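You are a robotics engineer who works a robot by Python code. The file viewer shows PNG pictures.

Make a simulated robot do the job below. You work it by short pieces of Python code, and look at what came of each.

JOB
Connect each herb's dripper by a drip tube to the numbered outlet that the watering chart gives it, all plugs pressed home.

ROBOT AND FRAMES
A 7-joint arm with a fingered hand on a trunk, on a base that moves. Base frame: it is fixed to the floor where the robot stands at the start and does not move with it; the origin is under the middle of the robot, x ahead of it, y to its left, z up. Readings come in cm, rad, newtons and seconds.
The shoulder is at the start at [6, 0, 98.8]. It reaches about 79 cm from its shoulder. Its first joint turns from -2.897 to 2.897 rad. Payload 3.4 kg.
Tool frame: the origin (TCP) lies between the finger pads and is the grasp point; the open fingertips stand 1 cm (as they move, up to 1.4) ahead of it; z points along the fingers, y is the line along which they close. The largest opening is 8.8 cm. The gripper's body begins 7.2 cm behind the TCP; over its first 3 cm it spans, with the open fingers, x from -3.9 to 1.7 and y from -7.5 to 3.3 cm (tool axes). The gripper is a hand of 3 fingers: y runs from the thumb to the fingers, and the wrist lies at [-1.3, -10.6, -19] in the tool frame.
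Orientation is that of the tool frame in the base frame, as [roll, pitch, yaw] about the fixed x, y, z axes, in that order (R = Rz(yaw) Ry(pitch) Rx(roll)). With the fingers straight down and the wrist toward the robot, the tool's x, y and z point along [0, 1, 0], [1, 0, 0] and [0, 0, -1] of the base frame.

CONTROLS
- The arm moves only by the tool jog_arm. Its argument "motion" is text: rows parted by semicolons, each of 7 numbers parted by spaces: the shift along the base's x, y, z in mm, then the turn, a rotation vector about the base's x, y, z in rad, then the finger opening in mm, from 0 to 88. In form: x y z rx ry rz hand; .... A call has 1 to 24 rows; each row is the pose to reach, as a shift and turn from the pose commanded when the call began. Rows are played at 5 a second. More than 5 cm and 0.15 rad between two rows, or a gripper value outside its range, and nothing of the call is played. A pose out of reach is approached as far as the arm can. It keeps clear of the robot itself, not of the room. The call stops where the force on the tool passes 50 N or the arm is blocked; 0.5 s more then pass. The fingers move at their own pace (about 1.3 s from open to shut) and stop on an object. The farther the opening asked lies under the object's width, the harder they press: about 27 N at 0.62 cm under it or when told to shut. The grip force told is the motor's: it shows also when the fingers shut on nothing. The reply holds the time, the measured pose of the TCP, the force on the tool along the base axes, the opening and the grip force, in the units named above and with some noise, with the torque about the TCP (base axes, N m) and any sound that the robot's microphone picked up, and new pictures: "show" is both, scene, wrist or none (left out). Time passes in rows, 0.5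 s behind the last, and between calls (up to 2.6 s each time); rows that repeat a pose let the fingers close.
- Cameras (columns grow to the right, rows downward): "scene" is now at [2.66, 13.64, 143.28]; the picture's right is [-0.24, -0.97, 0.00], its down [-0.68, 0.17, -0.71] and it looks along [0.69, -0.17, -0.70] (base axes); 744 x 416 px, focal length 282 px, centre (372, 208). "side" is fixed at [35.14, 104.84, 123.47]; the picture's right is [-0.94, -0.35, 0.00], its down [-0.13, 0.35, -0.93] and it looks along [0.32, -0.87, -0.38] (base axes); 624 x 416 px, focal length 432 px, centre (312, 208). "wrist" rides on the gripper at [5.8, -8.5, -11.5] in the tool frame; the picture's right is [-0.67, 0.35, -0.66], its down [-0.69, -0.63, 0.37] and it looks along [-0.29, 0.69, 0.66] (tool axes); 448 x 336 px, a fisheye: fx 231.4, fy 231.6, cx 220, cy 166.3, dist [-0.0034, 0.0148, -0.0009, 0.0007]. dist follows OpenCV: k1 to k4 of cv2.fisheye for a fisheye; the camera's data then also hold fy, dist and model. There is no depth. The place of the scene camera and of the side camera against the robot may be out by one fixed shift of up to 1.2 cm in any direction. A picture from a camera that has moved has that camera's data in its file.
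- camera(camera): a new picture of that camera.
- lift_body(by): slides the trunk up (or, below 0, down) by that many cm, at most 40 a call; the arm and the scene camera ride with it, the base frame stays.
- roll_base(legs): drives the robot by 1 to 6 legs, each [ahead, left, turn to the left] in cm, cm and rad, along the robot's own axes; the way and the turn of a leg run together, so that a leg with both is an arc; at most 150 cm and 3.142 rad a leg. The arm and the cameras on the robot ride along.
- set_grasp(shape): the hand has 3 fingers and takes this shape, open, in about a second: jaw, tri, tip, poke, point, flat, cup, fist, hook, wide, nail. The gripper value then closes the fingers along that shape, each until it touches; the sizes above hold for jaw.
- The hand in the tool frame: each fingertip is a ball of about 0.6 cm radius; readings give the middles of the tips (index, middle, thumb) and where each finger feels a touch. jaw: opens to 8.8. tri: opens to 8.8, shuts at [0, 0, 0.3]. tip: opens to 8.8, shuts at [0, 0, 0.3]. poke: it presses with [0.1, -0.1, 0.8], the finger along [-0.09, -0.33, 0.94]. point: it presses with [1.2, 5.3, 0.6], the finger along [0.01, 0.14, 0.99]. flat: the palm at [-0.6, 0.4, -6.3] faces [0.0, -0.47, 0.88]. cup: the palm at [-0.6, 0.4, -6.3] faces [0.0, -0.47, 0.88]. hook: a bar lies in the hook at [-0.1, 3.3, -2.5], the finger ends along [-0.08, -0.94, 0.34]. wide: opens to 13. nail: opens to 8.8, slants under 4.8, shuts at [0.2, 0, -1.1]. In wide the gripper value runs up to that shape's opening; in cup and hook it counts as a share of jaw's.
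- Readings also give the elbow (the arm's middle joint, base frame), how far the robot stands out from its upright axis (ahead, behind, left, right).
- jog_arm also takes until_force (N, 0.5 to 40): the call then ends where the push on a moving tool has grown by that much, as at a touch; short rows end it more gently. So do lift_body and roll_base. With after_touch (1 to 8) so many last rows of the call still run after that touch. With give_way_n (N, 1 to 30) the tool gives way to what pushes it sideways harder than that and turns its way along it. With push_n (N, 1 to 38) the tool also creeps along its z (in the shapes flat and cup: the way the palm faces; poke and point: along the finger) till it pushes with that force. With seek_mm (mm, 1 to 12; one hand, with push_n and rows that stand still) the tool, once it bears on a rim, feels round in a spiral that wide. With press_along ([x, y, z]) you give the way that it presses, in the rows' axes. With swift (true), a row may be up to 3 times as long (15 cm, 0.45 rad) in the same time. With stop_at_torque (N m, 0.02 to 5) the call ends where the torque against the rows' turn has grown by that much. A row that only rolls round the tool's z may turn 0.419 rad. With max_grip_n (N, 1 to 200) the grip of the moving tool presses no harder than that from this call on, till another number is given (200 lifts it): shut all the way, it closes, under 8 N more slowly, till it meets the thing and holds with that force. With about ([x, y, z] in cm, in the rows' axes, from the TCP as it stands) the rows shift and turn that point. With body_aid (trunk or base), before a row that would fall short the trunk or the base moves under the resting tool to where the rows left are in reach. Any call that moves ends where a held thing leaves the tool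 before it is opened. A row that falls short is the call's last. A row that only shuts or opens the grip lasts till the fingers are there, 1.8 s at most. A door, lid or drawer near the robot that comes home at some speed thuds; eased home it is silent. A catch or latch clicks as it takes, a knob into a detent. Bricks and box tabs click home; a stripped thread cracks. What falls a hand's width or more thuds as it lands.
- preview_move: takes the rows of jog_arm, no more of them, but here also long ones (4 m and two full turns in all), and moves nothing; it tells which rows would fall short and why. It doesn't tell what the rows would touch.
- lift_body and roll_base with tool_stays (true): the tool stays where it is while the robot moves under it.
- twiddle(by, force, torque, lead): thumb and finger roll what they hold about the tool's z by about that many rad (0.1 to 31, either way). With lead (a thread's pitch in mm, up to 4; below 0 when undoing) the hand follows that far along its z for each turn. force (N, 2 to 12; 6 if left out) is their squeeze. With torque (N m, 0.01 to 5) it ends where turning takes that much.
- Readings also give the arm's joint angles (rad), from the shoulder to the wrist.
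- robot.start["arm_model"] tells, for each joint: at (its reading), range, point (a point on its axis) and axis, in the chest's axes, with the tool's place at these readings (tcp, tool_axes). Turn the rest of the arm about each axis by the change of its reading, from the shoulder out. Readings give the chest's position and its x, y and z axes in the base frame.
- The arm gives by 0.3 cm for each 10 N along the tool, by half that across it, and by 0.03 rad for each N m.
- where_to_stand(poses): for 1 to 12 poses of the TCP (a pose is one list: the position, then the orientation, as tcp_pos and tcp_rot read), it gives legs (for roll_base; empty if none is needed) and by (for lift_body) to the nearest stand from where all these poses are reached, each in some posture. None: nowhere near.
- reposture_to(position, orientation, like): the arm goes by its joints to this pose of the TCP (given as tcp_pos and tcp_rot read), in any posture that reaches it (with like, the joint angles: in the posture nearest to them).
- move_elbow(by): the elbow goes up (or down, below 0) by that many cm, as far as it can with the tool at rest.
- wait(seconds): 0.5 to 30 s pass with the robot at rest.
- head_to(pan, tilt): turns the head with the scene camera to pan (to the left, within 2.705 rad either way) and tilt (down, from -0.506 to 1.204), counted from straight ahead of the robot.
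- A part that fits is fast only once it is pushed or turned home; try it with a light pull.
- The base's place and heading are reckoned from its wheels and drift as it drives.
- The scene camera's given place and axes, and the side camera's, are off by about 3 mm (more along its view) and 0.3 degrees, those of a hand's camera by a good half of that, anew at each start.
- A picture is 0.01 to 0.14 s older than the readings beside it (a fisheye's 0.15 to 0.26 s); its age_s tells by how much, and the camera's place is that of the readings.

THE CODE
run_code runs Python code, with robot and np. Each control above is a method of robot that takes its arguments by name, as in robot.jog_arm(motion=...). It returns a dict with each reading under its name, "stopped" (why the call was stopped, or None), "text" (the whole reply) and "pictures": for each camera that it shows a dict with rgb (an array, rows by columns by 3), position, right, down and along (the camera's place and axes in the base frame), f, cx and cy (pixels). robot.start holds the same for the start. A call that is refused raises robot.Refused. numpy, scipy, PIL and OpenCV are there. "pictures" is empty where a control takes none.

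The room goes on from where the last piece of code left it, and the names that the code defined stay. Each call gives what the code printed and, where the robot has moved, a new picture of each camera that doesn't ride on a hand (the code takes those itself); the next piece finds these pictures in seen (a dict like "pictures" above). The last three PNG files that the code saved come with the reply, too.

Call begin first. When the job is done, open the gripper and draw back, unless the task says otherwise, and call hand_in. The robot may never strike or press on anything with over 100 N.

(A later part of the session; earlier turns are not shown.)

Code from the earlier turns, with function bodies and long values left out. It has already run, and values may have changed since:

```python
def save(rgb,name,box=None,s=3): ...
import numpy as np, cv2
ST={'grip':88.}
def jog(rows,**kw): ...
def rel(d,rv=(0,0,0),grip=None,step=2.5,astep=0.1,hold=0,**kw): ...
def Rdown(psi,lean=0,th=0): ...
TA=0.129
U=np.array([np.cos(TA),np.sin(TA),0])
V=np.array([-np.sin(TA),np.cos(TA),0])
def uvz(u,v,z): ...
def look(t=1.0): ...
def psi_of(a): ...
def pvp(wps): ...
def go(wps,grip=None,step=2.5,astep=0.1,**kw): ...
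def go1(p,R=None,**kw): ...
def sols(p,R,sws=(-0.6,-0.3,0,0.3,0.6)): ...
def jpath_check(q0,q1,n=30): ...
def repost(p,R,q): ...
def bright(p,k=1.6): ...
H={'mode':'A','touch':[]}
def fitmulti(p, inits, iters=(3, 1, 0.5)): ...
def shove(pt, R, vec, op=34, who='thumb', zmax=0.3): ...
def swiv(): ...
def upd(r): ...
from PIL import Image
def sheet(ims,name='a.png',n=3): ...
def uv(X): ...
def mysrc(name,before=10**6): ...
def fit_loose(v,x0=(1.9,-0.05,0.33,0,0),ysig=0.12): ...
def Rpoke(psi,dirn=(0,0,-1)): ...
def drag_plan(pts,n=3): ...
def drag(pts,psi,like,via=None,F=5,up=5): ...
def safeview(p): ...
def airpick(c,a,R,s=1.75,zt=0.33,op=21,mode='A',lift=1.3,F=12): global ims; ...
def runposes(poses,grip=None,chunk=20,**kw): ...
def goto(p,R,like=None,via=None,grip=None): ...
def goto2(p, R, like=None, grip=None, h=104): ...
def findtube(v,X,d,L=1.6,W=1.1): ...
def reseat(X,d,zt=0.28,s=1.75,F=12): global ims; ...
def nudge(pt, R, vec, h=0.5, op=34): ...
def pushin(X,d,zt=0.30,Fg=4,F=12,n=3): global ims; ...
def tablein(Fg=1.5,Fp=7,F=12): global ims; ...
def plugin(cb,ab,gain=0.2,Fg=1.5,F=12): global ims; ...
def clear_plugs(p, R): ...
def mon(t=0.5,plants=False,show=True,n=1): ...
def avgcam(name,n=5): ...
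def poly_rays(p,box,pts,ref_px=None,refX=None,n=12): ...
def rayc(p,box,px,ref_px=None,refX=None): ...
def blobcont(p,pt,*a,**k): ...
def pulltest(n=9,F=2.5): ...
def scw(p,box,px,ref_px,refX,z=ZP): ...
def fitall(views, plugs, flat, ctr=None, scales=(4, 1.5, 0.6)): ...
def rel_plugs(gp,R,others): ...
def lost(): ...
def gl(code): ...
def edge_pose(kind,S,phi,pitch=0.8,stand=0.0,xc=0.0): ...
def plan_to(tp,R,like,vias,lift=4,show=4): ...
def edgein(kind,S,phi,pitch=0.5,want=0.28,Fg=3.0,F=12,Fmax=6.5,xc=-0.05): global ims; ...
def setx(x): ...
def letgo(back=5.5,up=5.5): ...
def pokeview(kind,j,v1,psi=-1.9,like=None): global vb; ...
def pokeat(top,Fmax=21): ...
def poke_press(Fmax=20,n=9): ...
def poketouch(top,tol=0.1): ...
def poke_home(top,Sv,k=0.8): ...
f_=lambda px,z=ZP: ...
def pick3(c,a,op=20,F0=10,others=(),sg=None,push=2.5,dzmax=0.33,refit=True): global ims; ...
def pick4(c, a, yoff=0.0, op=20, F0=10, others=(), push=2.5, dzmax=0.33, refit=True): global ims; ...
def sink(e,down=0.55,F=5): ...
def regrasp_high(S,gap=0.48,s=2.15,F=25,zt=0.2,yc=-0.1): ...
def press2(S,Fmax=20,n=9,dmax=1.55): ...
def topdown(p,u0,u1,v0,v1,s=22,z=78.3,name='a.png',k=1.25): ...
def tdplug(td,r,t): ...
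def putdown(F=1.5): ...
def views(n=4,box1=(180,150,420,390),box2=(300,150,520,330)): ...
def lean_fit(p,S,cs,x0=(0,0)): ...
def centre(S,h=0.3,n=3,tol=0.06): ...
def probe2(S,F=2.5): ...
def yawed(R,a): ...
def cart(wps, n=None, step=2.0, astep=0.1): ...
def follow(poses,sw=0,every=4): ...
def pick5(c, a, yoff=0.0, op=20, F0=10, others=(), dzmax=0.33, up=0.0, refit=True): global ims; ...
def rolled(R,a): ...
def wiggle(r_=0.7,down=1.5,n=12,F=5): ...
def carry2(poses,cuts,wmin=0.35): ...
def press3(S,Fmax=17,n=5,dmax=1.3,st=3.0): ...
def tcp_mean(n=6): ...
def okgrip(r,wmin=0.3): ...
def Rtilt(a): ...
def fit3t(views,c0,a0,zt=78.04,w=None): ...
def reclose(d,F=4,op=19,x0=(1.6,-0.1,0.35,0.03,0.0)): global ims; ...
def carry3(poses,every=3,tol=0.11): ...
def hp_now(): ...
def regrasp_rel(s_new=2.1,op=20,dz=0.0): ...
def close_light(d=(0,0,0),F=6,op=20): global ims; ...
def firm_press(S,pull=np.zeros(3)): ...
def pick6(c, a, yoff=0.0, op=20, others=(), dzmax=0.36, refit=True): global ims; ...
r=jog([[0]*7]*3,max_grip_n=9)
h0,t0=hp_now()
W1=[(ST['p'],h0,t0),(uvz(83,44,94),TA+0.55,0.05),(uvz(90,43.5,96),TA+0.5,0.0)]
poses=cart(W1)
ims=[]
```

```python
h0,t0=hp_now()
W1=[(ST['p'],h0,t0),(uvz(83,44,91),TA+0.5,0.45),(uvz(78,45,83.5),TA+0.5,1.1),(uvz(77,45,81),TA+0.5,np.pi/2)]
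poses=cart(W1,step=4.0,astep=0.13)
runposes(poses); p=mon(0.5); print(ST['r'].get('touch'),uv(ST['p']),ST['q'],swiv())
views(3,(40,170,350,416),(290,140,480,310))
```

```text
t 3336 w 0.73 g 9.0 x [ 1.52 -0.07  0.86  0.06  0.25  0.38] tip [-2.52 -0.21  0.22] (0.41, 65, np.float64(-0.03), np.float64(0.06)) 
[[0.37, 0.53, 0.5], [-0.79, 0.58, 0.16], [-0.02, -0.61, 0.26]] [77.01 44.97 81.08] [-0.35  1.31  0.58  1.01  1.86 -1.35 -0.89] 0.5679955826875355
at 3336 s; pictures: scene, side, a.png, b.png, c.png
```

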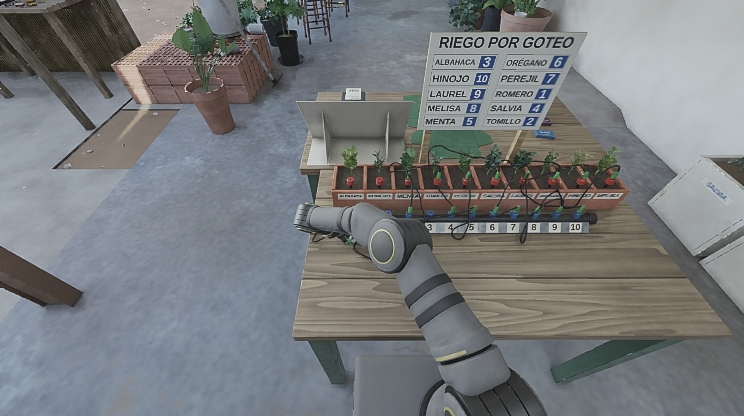

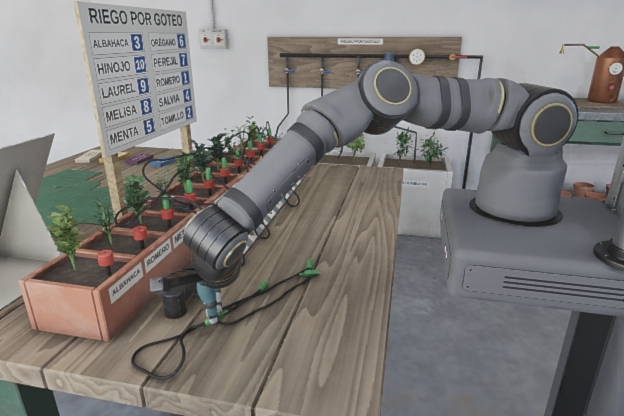

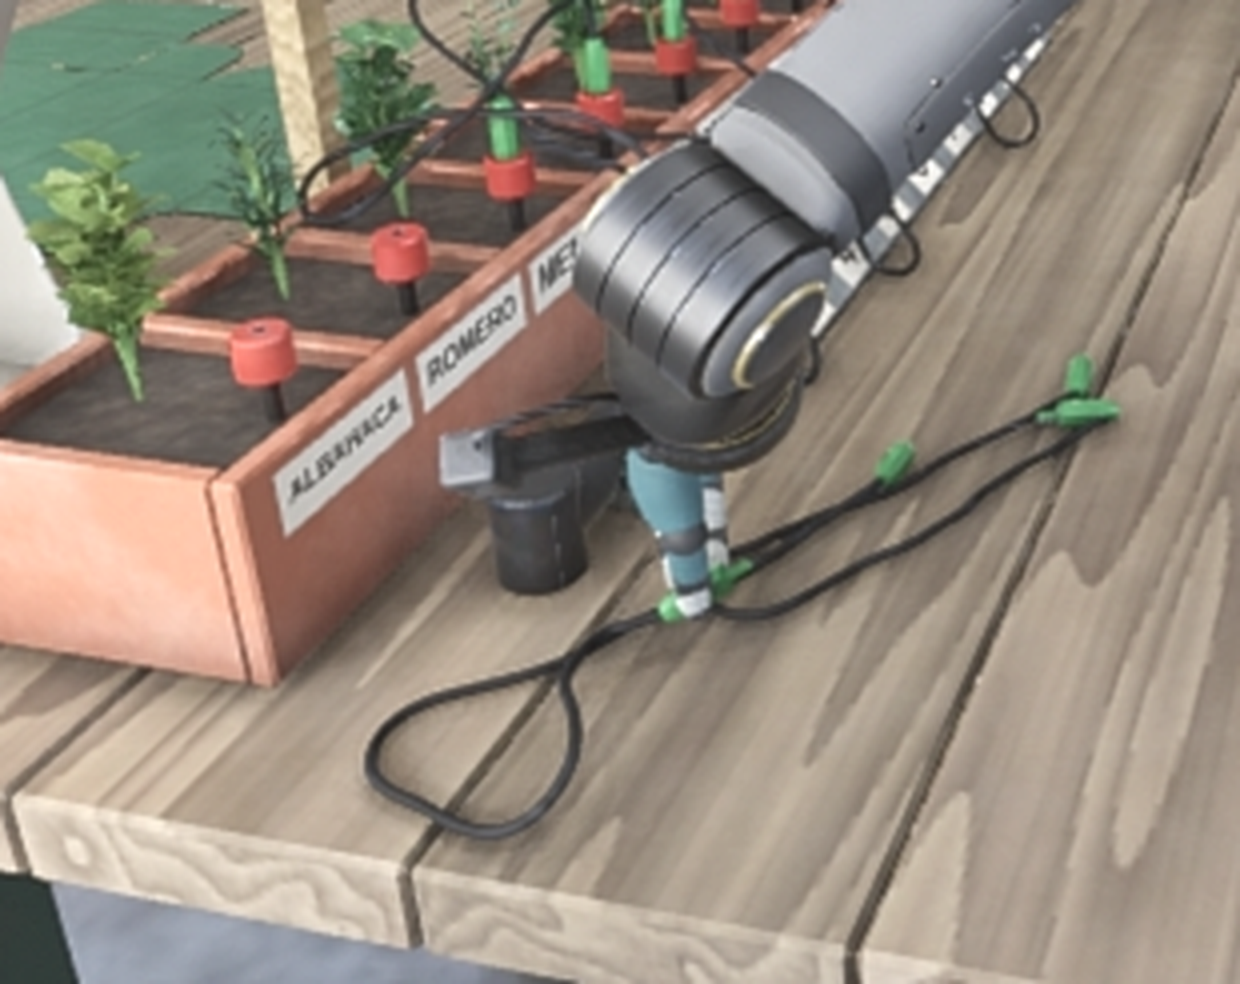

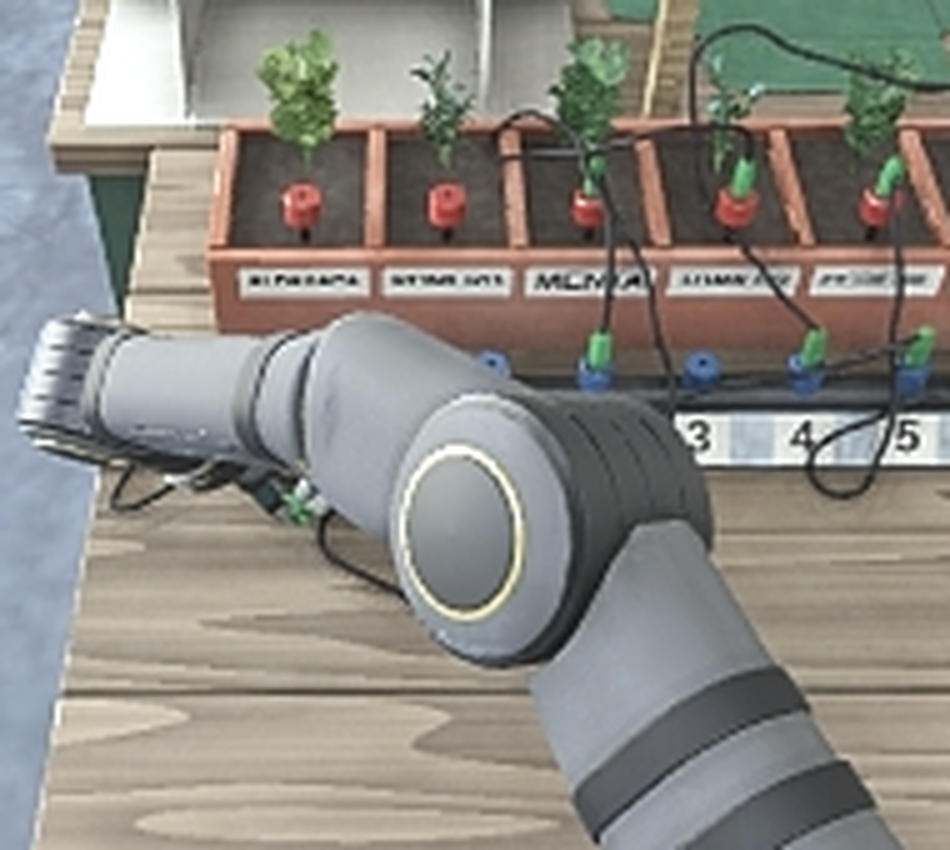

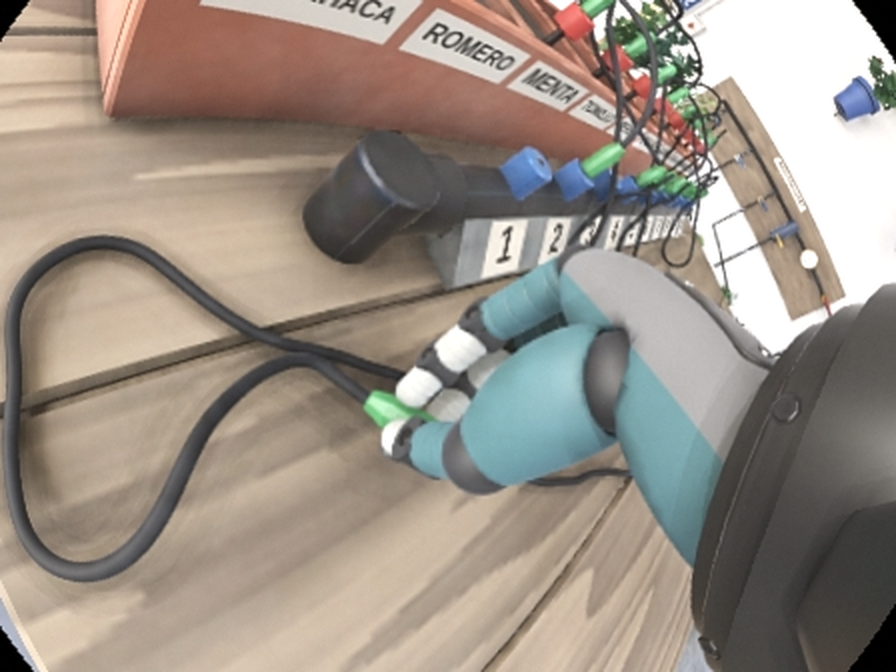

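```python
rel(uvz(72.5,48,80.3)-ST['p'],step=2.5)
r=jog([[0,0,-2.0*(i+1),0,0,0,0] for i in range(8)],until_force=1.5); print(r['stopped'],uv(ST['p']),r.get('touch'))
jog([[0,0,0.5,0,0,0,20]]*3); rel([0,0,5],step=1.0); va=look(0.6)
r=upd(robot.move_elbow(by=10)); print(ST['q'],swiv())
R=Rdown(-1.9,0.2); tp=uvz(73,35,96)
v1=goto2(tp,R,like=(0,-0.4,0),grip=22); print(ST['q'],swiv())
td=topdown(v1,58,90,14,62,s=22)
save(bright(va,1.3)['rgb'],'b.png',None,2); save(bright(v1,1.3)['rgb'],'c.png',None,2)
```

```text
stopped in row 7: the force on the tool changed by as much as was asked; the commanded pose now lies on the row's line, as far along as the tool got [72.65 48.06 79.68] [[0.45, 0.42, 0.43], [-0.83, 0.42, 0.18], [-0.03, -0.61, 0.34]]
[-0.54  1.1   0.35  1.18  2.15 -1.3  -0.84] 0.31505405067767583
joint path: lowest z, farthest u (np.float64(102.9), np.float64(92.0))
q [-0.42  0.42 -0.07  1.82 -0.5   0.64  1.17]
[-0.42  0.42 -0.07  1.82 -0.5   0.64  1.17] -0.027135052365284445
at 3352 s; pictures: scene, side, a.png, b.png, c.png
```

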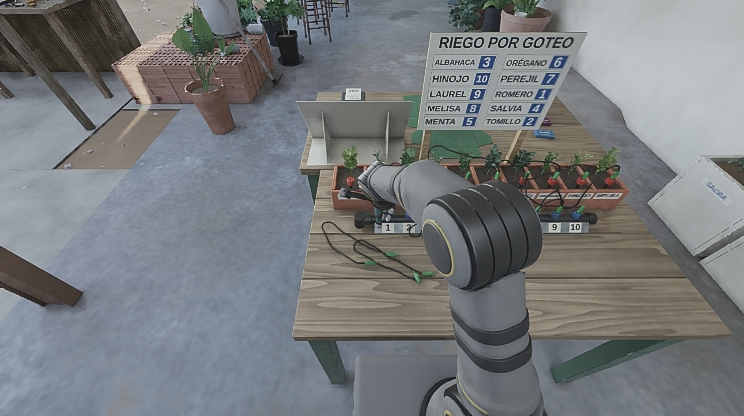

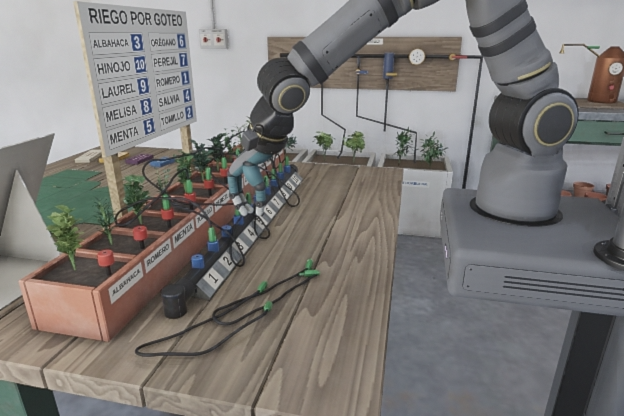

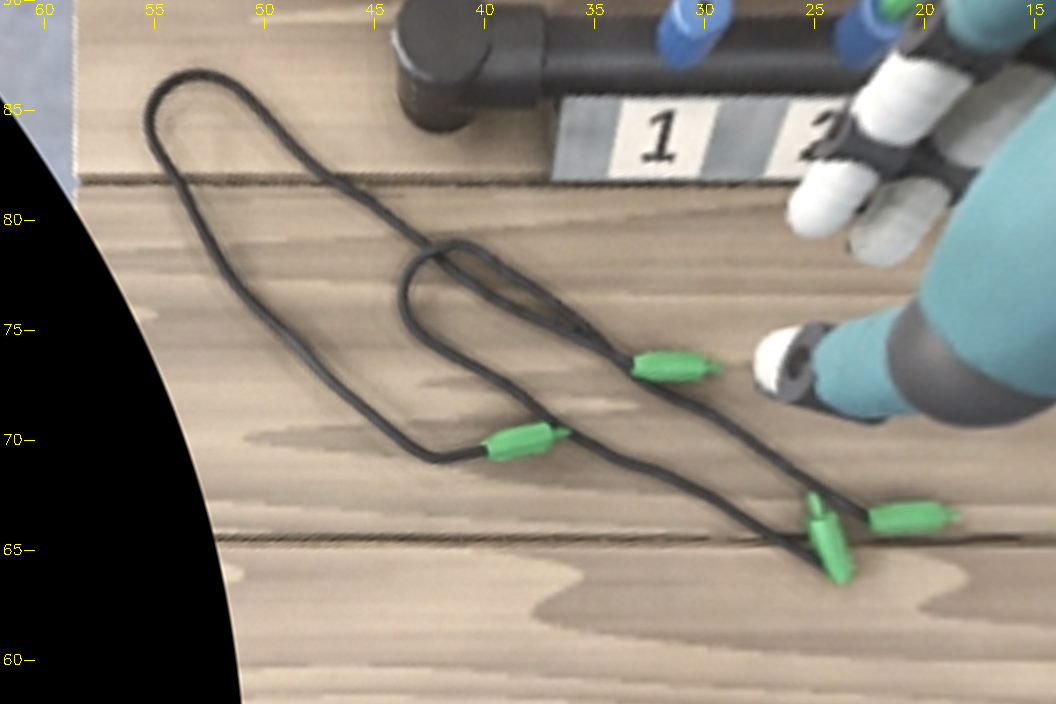

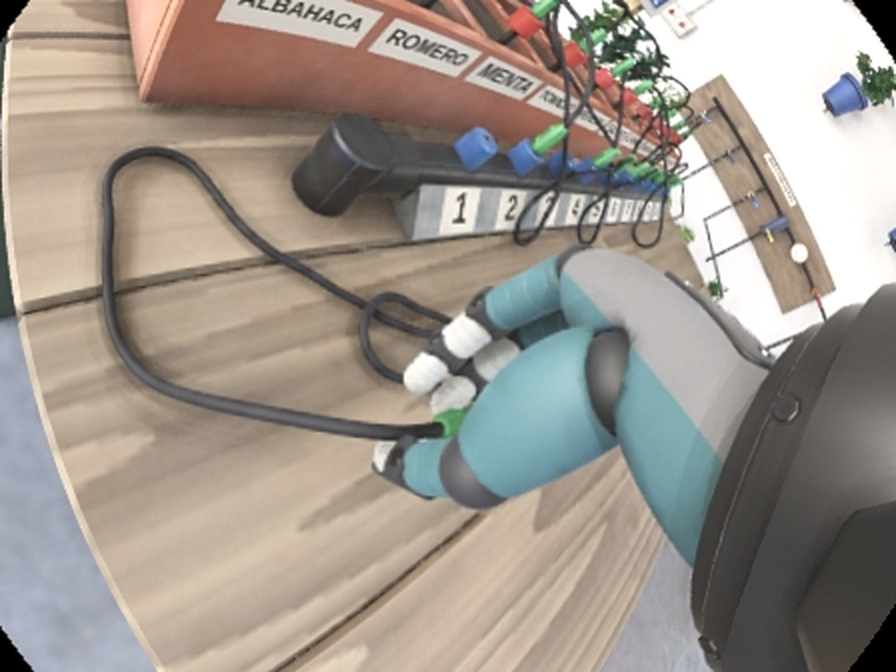

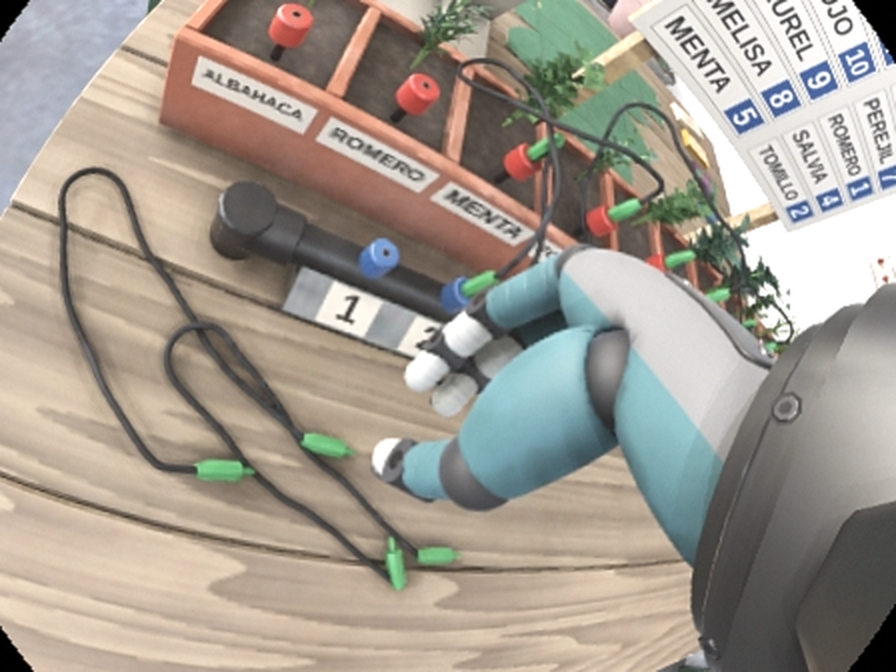

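```python
A=tdplug(td,(486,450),(570,431)); B=tdplug(td,(632,364),(722,369)); TB=tdplug(td,(870,518),(962,515)); TF=tdplug(td,(846,582),(812,492))
A,B,TB,TF=fitmulti(v1,[A,B,TB,TF])
for n_,(c_,a_) in zip('A B TB TF'.split(),(A,B,TB,TF)): print(n_,uv(c_),round(psi_of(a_)-TA,2))
R=Rdown(TA-1.5,0); pt=uvz(71.0,41.0,0)
hp=uvz(69,41,92); S_=sols(hp,R,(-0.35,0,0.35))
for s_ in S_: print(s_)
gp=uvz(69,41,79); 
for s_ in sols(gp,R,(-0.35,0,0.35)): print(s_)
```

```text
multi [([65.11, 45.49], -1.22), ([68.99, 39.18], -1.45), ([63.68, 27.75], -1.36), ([62.98, 32.97], 0.47)] 0.19
A [70.25 37.07 78.57] -1.34
B [73.31 30.33 78.57] -1.58
TB [66.63 19.64 78.57] -1.49
TF [66.58 24.91 78.57] 0.34
(array([-1.23,  0.51, -0.79,  2.14,  0.58,  0.06, -0.03]), -0.35, np.float64(0.42638264929453795))
(array([-0.51,  0.37, -0.  ,  2.14, -1.46,  0.26,  1.81]), 0, np.float64(0.42640122228764055))
(array([-0.51,  0.37, -0.  ,  2.14,  1.68, -0.26, -1.33]), 0, np.float64(0.42640122228764055))
(array([ 0.21,  0.51,  0.79,  2.14, -1.67,  0.54,  1.82]), 0.35, np.float64(0.42626236192306477))
(array([ 0.21,  0.51,  0.79,  2.14,  1.47, -0.54, -1.32]), 0.35, np.float64(0.42626236192306477))
(array([-0.93,  0.88, -0.43,  2.03,  0.21, -0.26,  0.45]), -0.35, np.float64(0.535552775897306))
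(array([-0.51,  0.81, -0.  ,  2.03, -2.41,  0.39,  2.8 ]), 0, np.float64(0.19805161562890872))
(array([-0.51,  0.81, -0.  ,  2.03,  0.73, -0.39, -0.34]), 0, np.float64(0.5355431614754607))
(array([-0.1 ,  0.88,  0.43,  2.03, -2.27,  0.59,  2.4 ]), 0.35, np.float64(0.5354812417793555))
(array([-0.1 ,  0.88,  0.43,  2.03,  0.87, -0.59, -0.74]), 0.35, np.float64(0.5354812417793555))
at 3352 s; pictures: none, as the robot has not moved
```

```python
hp=uvz(69,41,96); q=min(sols(hp,R,(0.3,)),key=lambda s:np.abs(s[0][4:]-np.array([1.47,-0.54,-1.32])).sum())[0]
print(q,jpath_check(ST['q'],q))
go1(ST['p']+[0,0,6]-U*3); lz,fu=jpath_check(ST['q'],q); print(lz,fu)
hp=uvz(69,41,101); q=min(sols(hp,R,(0.3,)),key=lambda s:np.abs(s[0][4:]-np.array([1.47,-0.54,-1.32])).sum())[0]; lz,fu=jpath_check(ST['q'],q); print(q,lz,fu)
if lz>94 and fu<98:
    repost(hp,R,q); go1(uvz(69,41,84),R,grip=24); print(ST['q'],swiv())
    im=shove(pt,R,-U*4.5-V*0.5,op=24,who='fingers')
    rel([0,0,2]-V*3); v1=look(0.8); print(ST['q'],swiv())
    td=topdown(v1,60,82,26,52,s=36)
    Image.fromarray(im).save('b.png') if isinstance(im,np.ndarray) else im.save('b.png')
```

```text
[ 0.29  0.39  0.88  2.13  1.73 -0.53 -1.55] (np.float64(93.6), np.float64(78.7))
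95.0 77.9
[ 0.54  0.32  1.15  2.09  1.98 -0.59 -1.81] 99.6 79.4
joint path: lowest z, farthest u (np.float64(99.6), np.float64(79.4))
[ 0.18  0.81  0.74  2.1   1.06 -0.68 -1.05] 0.5288567455009481
shove dz 0.14 [None, [-0.66, 1.62, 1.05], [0.22, -2.13, 1.01]] [0.42, 0.65, 1.48]
[ 0.3   0.7   0.78  2.33  0.92 -0.69 -0.88] 0.48949739205751197
at 3370 s; pictures: scene, side, a.png, b.png
```

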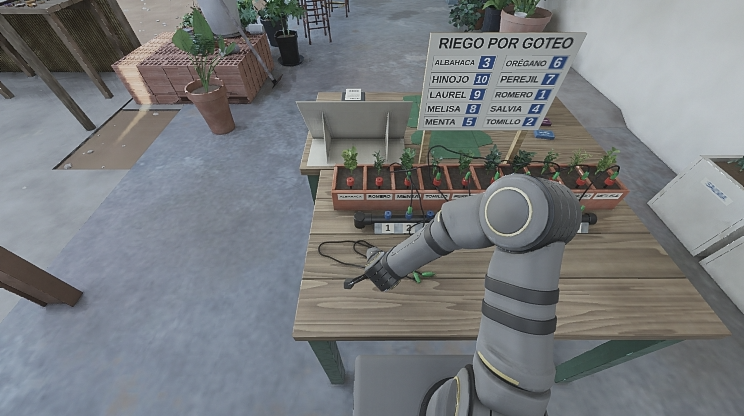

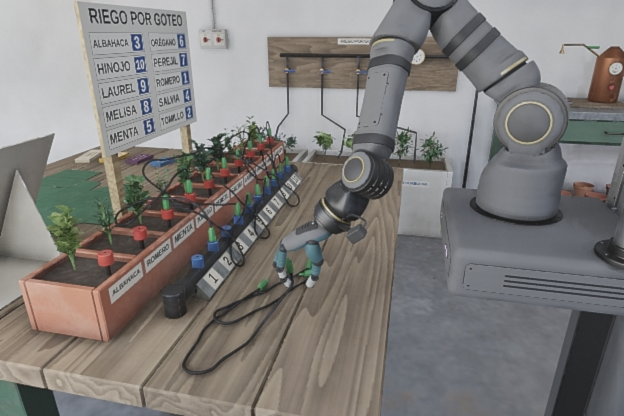

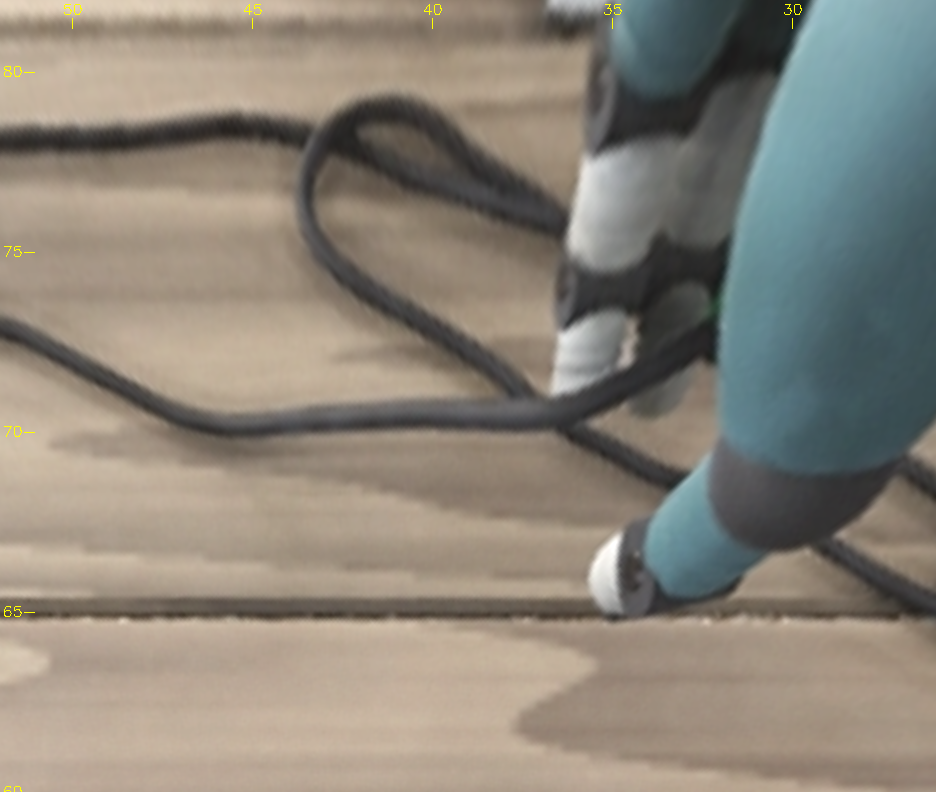

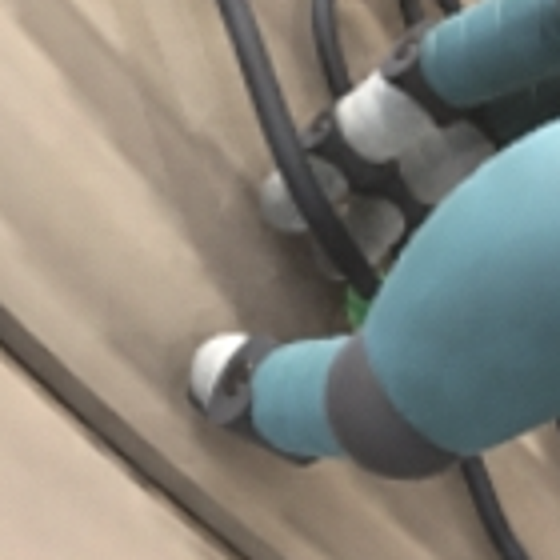

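```python
print(uv(ST['p']))
ps=avgcam('side',4); save(bright(ps,1.3)['rgb'],'a.png',(170,220,350,390),6); save(bright(v1,1.3)['rgb'],'b.png',None,2)
```

```text
[64.39 37.41 84.48]
at 3370 s; pictures: a.png, b.png
```

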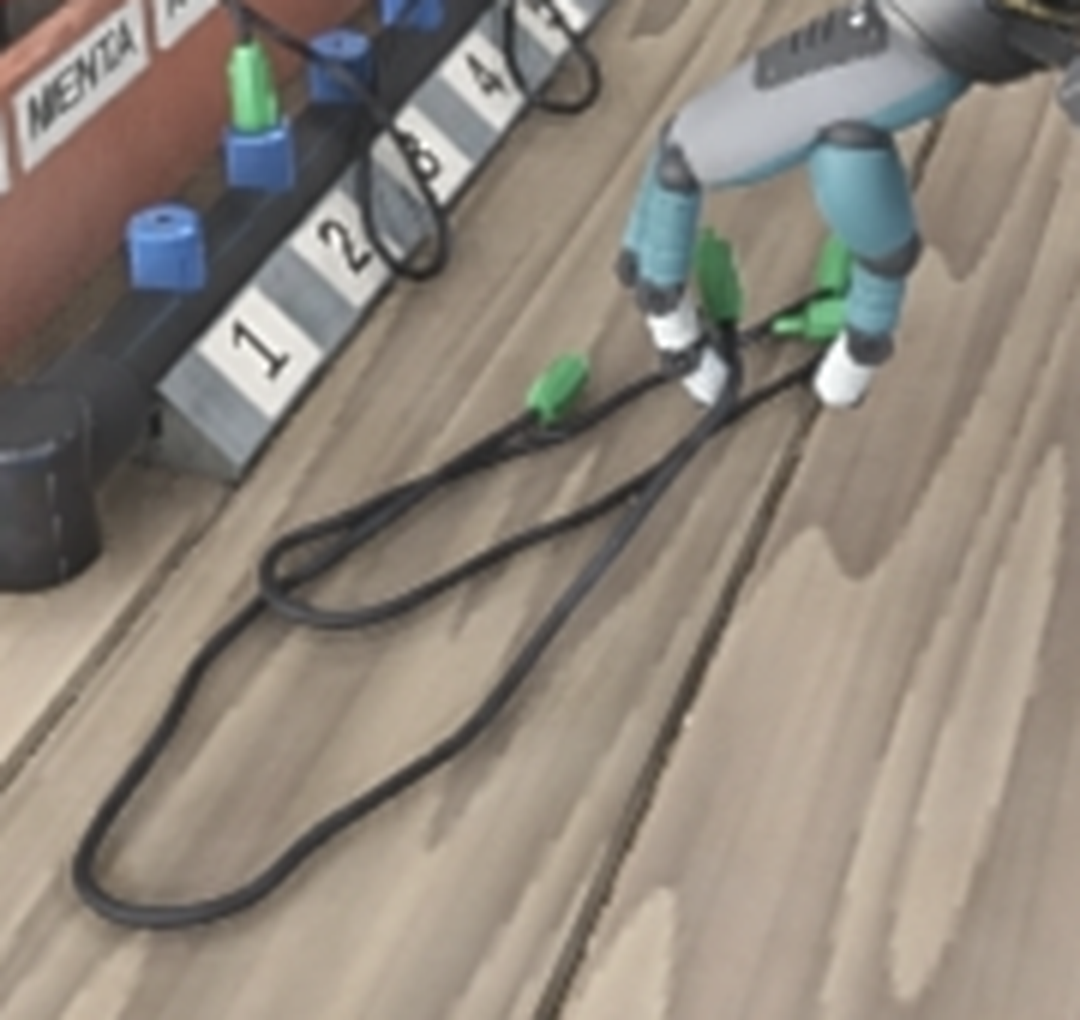

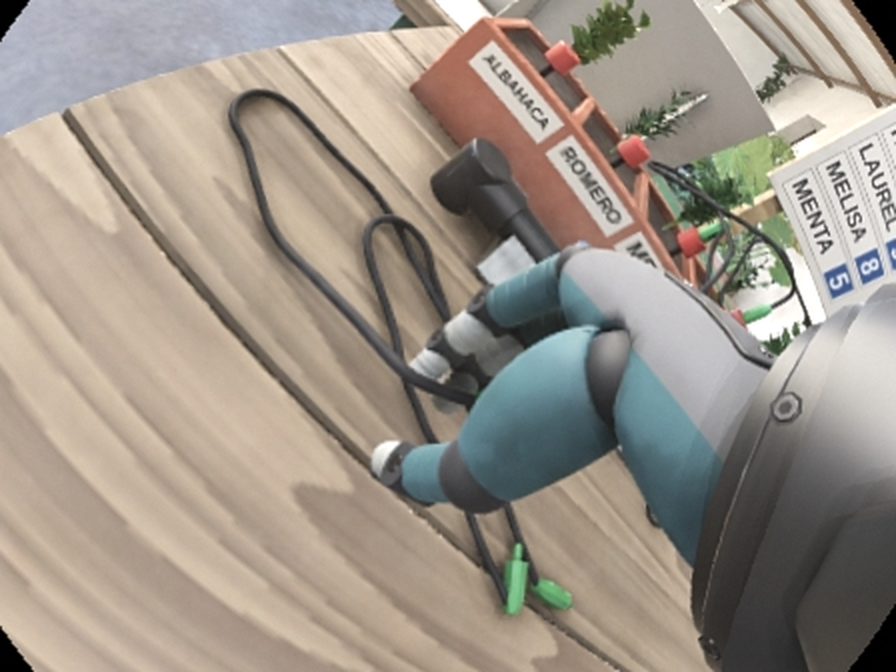

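```python
R=ST['R'].copy()
wps=[(uvz(61,38.5,82),R),(uvz(59,39.5,79.4),R)]
print(pvp(wps)); go(wps,grip=24,step=1.0,until_force=3); va=look(0.6); print(ST['q'],swiv(),uv(ST['p']))
rel([0,0,0],grip=60,hold=3); vb=look(0.8)
save(bright(va,1.3)['rgb'],'a.png',None,2); save(bright(vb,1.3)['rgb'],'b.png',None,2)
ps=avgcam('side',4); save(bright(ps,1.3)['rgb'],'c.png',(190,230,370,400),6)
```

```text
every row is in reach
[ 0.18  0.92  0.74  2.39  0.75 -0.95 -0.69] 0.6435096526677665 [59.17 39.39 79.55]
at 3377 s; pictures: scene, side, a.png, b.png, c.png
```

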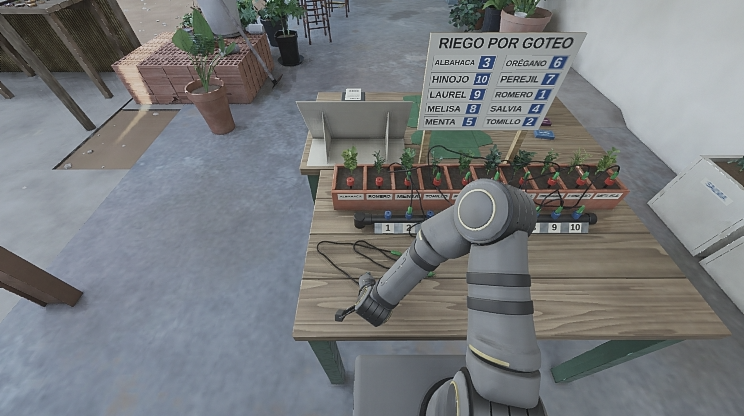

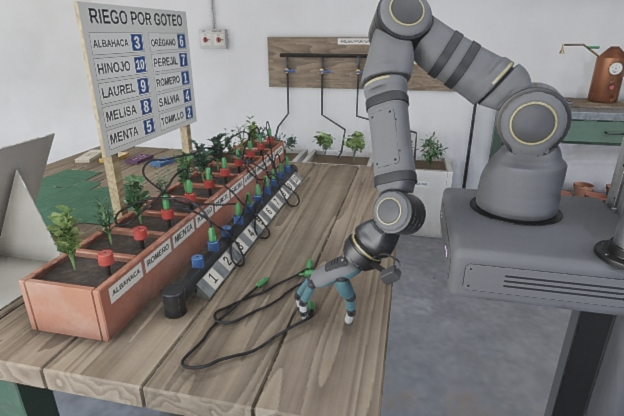

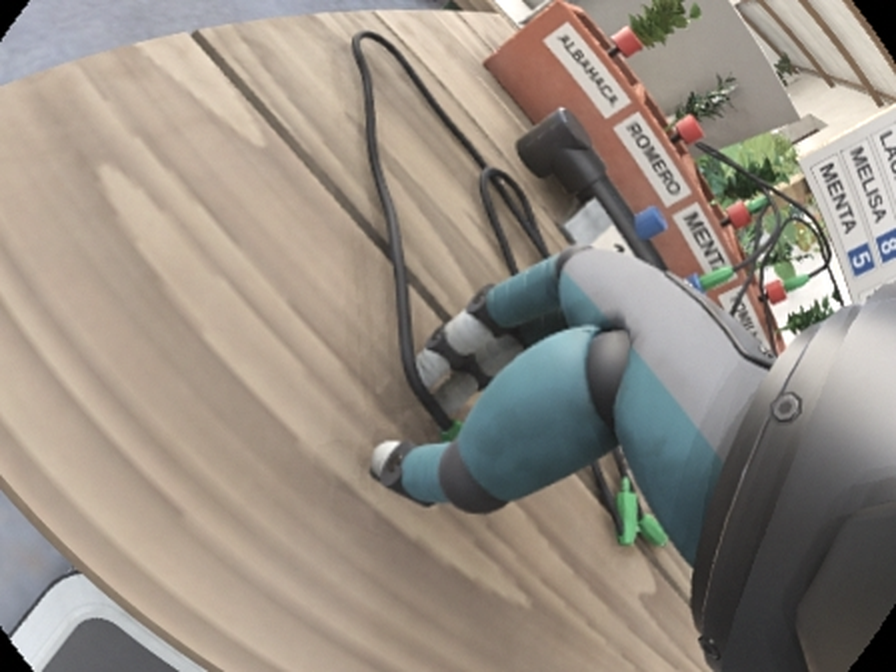

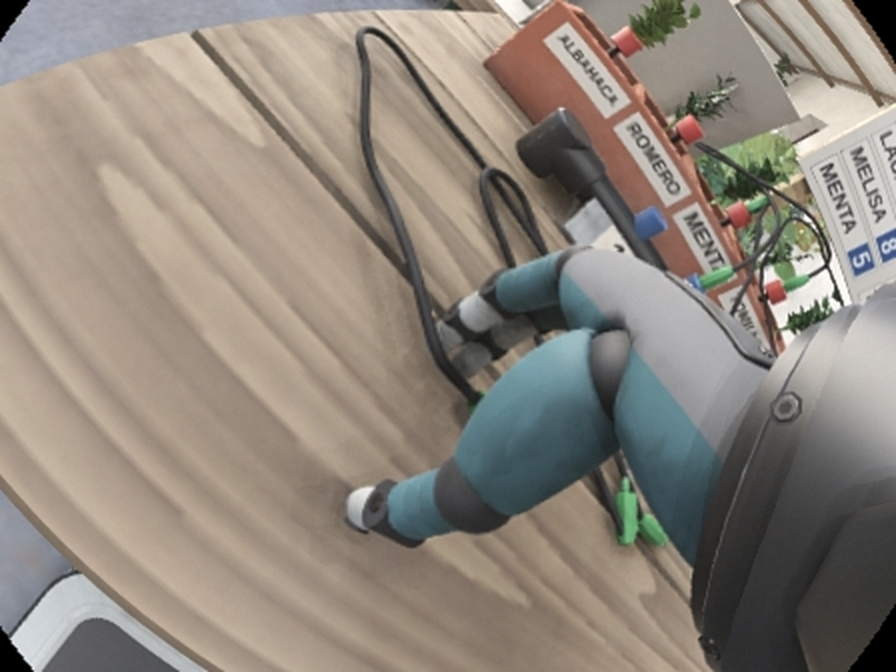

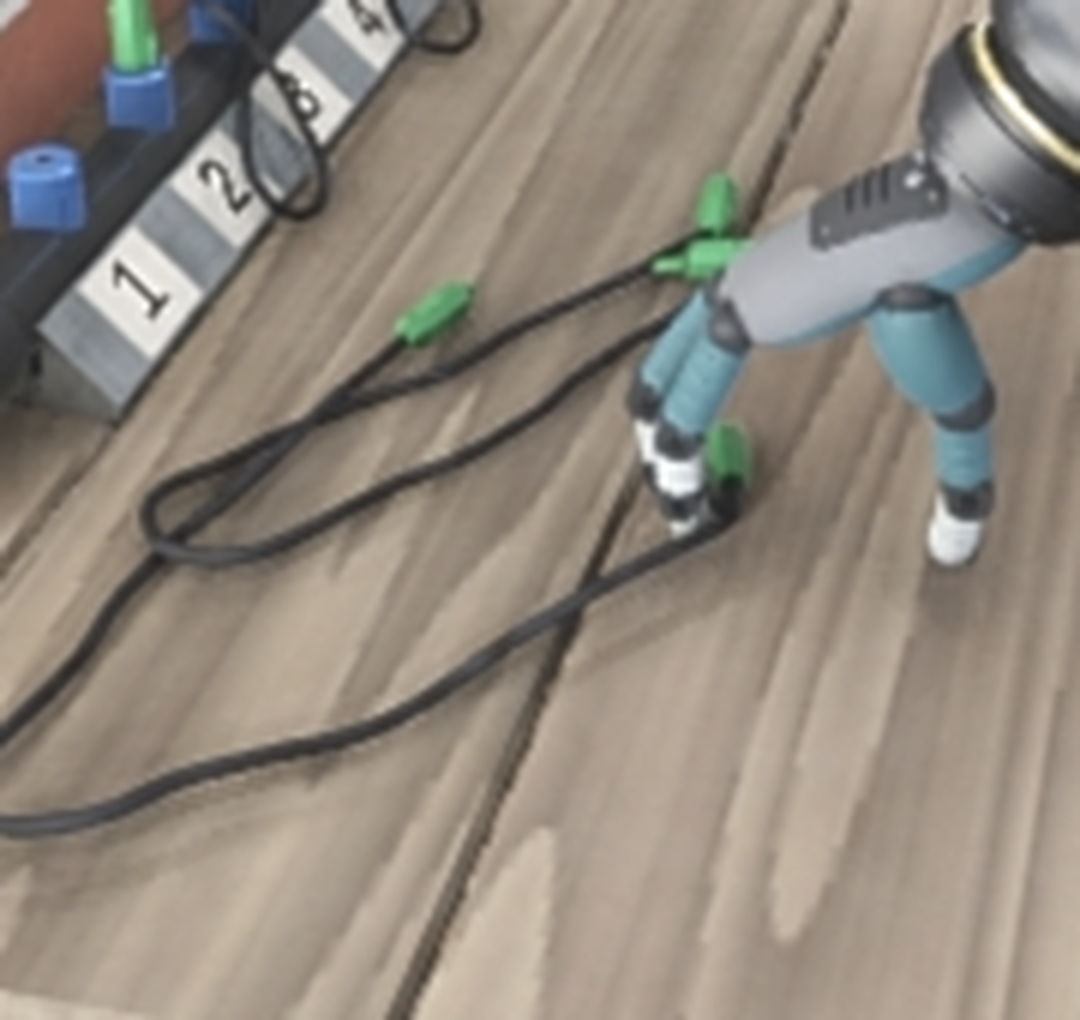

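```python
for n in ['jog','rel','go','go1','goto','goto2','look','rd','shove','pick6','pick5','reclose','mon','topdown','tdplug','fitmulti','pairs']:
    try:
        print(mysrc(n)); print('-----')
    except Exception as e: print(n,e)
```

```text
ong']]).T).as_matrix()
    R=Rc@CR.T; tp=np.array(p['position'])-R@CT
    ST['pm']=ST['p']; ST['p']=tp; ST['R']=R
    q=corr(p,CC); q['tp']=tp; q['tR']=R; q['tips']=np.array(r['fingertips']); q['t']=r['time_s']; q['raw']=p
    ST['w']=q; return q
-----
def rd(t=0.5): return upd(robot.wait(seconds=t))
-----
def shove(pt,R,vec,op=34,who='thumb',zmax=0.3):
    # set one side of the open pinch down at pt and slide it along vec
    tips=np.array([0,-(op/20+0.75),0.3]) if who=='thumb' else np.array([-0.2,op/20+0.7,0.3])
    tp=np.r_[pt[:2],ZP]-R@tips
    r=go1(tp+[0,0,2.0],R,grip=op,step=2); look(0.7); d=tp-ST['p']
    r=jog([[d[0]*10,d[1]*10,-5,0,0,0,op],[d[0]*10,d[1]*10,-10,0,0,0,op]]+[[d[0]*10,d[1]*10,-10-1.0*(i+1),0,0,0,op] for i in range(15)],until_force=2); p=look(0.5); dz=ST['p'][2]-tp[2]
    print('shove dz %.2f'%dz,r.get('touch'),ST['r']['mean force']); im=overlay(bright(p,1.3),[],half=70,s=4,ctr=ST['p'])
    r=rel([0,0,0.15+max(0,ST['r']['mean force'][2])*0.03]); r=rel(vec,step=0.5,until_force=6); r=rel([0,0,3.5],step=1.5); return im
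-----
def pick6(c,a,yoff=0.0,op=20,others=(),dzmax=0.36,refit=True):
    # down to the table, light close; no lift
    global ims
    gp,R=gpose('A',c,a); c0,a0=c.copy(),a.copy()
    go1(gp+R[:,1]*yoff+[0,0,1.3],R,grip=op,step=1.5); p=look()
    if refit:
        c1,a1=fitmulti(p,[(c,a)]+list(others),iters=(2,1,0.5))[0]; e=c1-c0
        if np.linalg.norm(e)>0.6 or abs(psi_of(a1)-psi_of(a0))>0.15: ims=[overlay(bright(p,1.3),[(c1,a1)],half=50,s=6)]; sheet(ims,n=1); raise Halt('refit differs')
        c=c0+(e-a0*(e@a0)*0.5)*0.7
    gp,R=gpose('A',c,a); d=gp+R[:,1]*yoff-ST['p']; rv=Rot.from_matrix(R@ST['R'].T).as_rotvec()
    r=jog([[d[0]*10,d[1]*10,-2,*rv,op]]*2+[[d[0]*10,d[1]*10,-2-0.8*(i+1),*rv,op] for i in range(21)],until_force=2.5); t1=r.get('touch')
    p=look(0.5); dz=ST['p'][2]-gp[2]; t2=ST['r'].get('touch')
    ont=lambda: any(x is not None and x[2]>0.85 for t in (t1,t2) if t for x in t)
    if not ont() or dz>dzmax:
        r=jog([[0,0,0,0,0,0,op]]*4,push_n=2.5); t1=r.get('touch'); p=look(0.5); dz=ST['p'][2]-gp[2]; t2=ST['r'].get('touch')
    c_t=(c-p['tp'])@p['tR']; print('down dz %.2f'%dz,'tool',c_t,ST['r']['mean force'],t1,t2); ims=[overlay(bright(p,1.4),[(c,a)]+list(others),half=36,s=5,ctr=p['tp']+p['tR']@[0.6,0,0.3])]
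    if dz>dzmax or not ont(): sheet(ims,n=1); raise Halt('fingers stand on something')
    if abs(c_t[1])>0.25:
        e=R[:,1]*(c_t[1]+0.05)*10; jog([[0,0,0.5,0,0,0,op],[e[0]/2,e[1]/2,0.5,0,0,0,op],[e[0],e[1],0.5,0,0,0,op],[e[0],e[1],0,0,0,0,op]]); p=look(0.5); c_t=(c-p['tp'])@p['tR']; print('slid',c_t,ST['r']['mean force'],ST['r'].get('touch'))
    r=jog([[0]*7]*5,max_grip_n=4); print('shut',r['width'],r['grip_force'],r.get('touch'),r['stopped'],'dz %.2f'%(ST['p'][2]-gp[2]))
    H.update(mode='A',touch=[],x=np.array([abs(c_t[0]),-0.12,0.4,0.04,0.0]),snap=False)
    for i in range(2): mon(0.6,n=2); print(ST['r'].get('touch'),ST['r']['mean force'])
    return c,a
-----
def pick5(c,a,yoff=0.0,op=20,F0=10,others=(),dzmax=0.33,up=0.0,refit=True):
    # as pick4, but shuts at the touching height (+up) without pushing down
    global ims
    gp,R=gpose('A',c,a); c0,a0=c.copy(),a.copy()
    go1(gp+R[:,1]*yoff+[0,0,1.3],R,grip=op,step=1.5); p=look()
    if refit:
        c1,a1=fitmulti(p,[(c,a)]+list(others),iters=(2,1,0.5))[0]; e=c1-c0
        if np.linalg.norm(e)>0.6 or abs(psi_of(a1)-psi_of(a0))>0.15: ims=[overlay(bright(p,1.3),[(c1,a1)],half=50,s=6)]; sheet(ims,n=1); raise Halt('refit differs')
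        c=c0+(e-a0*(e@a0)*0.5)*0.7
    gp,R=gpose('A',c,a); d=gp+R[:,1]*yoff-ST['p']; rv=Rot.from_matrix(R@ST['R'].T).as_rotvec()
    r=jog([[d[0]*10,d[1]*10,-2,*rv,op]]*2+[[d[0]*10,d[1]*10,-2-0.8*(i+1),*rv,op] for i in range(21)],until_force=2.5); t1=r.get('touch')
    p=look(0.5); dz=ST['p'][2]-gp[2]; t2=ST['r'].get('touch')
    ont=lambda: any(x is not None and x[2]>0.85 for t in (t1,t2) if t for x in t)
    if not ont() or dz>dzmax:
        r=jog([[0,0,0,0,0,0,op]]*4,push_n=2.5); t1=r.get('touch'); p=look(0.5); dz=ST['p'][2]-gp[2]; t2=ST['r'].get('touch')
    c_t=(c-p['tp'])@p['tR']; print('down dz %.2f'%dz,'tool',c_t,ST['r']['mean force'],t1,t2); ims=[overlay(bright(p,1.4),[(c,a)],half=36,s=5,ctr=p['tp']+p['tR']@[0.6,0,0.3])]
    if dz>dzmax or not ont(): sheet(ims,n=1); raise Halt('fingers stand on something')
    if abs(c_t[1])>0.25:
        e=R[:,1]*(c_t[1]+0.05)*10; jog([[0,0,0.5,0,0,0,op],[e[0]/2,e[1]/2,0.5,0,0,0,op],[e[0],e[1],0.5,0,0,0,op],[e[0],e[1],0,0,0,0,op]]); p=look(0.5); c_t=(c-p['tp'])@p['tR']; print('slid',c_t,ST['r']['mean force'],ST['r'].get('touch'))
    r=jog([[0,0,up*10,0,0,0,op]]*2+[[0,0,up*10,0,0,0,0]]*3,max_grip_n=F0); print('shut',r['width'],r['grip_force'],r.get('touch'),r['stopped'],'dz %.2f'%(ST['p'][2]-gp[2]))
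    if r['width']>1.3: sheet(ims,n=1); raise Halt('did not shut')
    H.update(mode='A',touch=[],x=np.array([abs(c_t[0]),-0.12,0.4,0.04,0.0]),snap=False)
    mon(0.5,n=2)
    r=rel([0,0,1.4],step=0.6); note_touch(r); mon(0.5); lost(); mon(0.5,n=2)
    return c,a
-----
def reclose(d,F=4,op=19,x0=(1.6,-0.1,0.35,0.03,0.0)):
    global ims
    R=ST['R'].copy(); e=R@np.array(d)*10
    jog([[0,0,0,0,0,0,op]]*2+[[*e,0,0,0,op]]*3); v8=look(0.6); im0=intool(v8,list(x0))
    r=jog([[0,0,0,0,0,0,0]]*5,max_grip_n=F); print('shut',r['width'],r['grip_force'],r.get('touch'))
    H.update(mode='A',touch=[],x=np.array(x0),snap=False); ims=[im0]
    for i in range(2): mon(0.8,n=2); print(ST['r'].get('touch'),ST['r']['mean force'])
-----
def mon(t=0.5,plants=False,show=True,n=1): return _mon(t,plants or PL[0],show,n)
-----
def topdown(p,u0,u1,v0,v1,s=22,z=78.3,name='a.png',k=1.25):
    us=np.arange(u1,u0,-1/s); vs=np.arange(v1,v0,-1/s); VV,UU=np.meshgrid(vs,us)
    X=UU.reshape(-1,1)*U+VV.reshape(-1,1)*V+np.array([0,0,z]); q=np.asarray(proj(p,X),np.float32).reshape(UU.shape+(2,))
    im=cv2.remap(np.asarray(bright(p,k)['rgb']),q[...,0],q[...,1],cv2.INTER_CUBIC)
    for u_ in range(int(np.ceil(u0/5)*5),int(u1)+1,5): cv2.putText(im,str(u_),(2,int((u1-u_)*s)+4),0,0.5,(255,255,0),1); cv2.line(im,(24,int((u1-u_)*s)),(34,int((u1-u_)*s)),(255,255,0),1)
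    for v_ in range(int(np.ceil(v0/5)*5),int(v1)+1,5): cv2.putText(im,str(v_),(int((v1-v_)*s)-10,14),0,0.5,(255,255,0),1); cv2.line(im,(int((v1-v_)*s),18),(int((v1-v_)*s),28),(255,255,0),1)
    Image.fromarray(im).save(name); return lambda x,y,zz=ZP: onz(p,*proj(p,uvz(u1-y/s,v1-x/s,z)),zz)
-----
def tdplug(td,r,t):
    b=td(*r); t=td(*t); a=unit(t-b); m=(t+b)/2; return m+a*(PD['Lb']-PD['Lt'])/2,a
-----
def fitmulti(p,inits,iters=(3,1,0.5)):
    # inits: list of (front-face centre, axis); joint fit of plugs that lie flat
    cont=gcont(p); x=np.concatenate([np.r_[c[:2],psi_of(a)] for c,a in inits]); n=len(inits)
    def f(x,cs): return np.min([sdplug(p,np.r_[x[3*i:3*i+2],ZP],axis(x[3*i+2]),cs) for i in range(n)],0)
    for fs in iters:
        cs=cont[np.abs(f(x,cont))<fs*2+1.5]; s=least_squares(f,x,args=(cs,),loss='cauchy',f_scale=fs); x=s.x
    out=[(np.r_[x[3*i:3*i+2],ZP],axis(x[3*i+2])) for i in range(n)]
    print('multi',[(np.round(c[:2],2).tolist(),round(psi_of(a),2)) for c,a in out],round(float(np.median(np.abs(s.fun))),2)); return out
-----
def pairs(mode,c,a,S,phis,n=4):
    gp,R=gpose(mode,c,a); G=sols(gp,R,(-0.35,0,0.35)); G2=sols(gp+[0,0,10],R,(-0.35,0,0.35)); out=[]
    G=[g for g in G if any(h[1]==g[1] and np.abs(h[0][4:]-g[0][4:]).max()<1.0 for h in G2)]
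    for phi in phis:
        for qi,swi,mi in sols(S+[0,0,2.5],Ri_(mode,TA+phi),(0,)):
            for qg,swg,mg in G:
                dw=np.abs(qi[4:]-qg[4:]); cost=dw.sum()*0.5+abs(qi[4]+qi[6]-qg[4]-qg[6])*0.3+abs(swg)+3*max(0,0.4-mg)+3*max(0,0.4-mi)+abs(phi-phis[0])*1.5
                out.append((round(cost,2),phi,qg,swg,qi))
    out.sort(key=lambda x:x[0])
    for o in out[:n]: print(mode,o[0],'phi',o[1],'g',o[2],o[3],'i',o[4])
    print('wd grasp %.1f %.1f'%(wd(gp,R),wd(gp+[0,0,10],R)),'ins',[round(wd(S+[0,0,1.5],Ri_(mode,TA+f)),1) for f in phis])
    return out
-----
at 3377 s; pictures: none, as the robot has not moved
```

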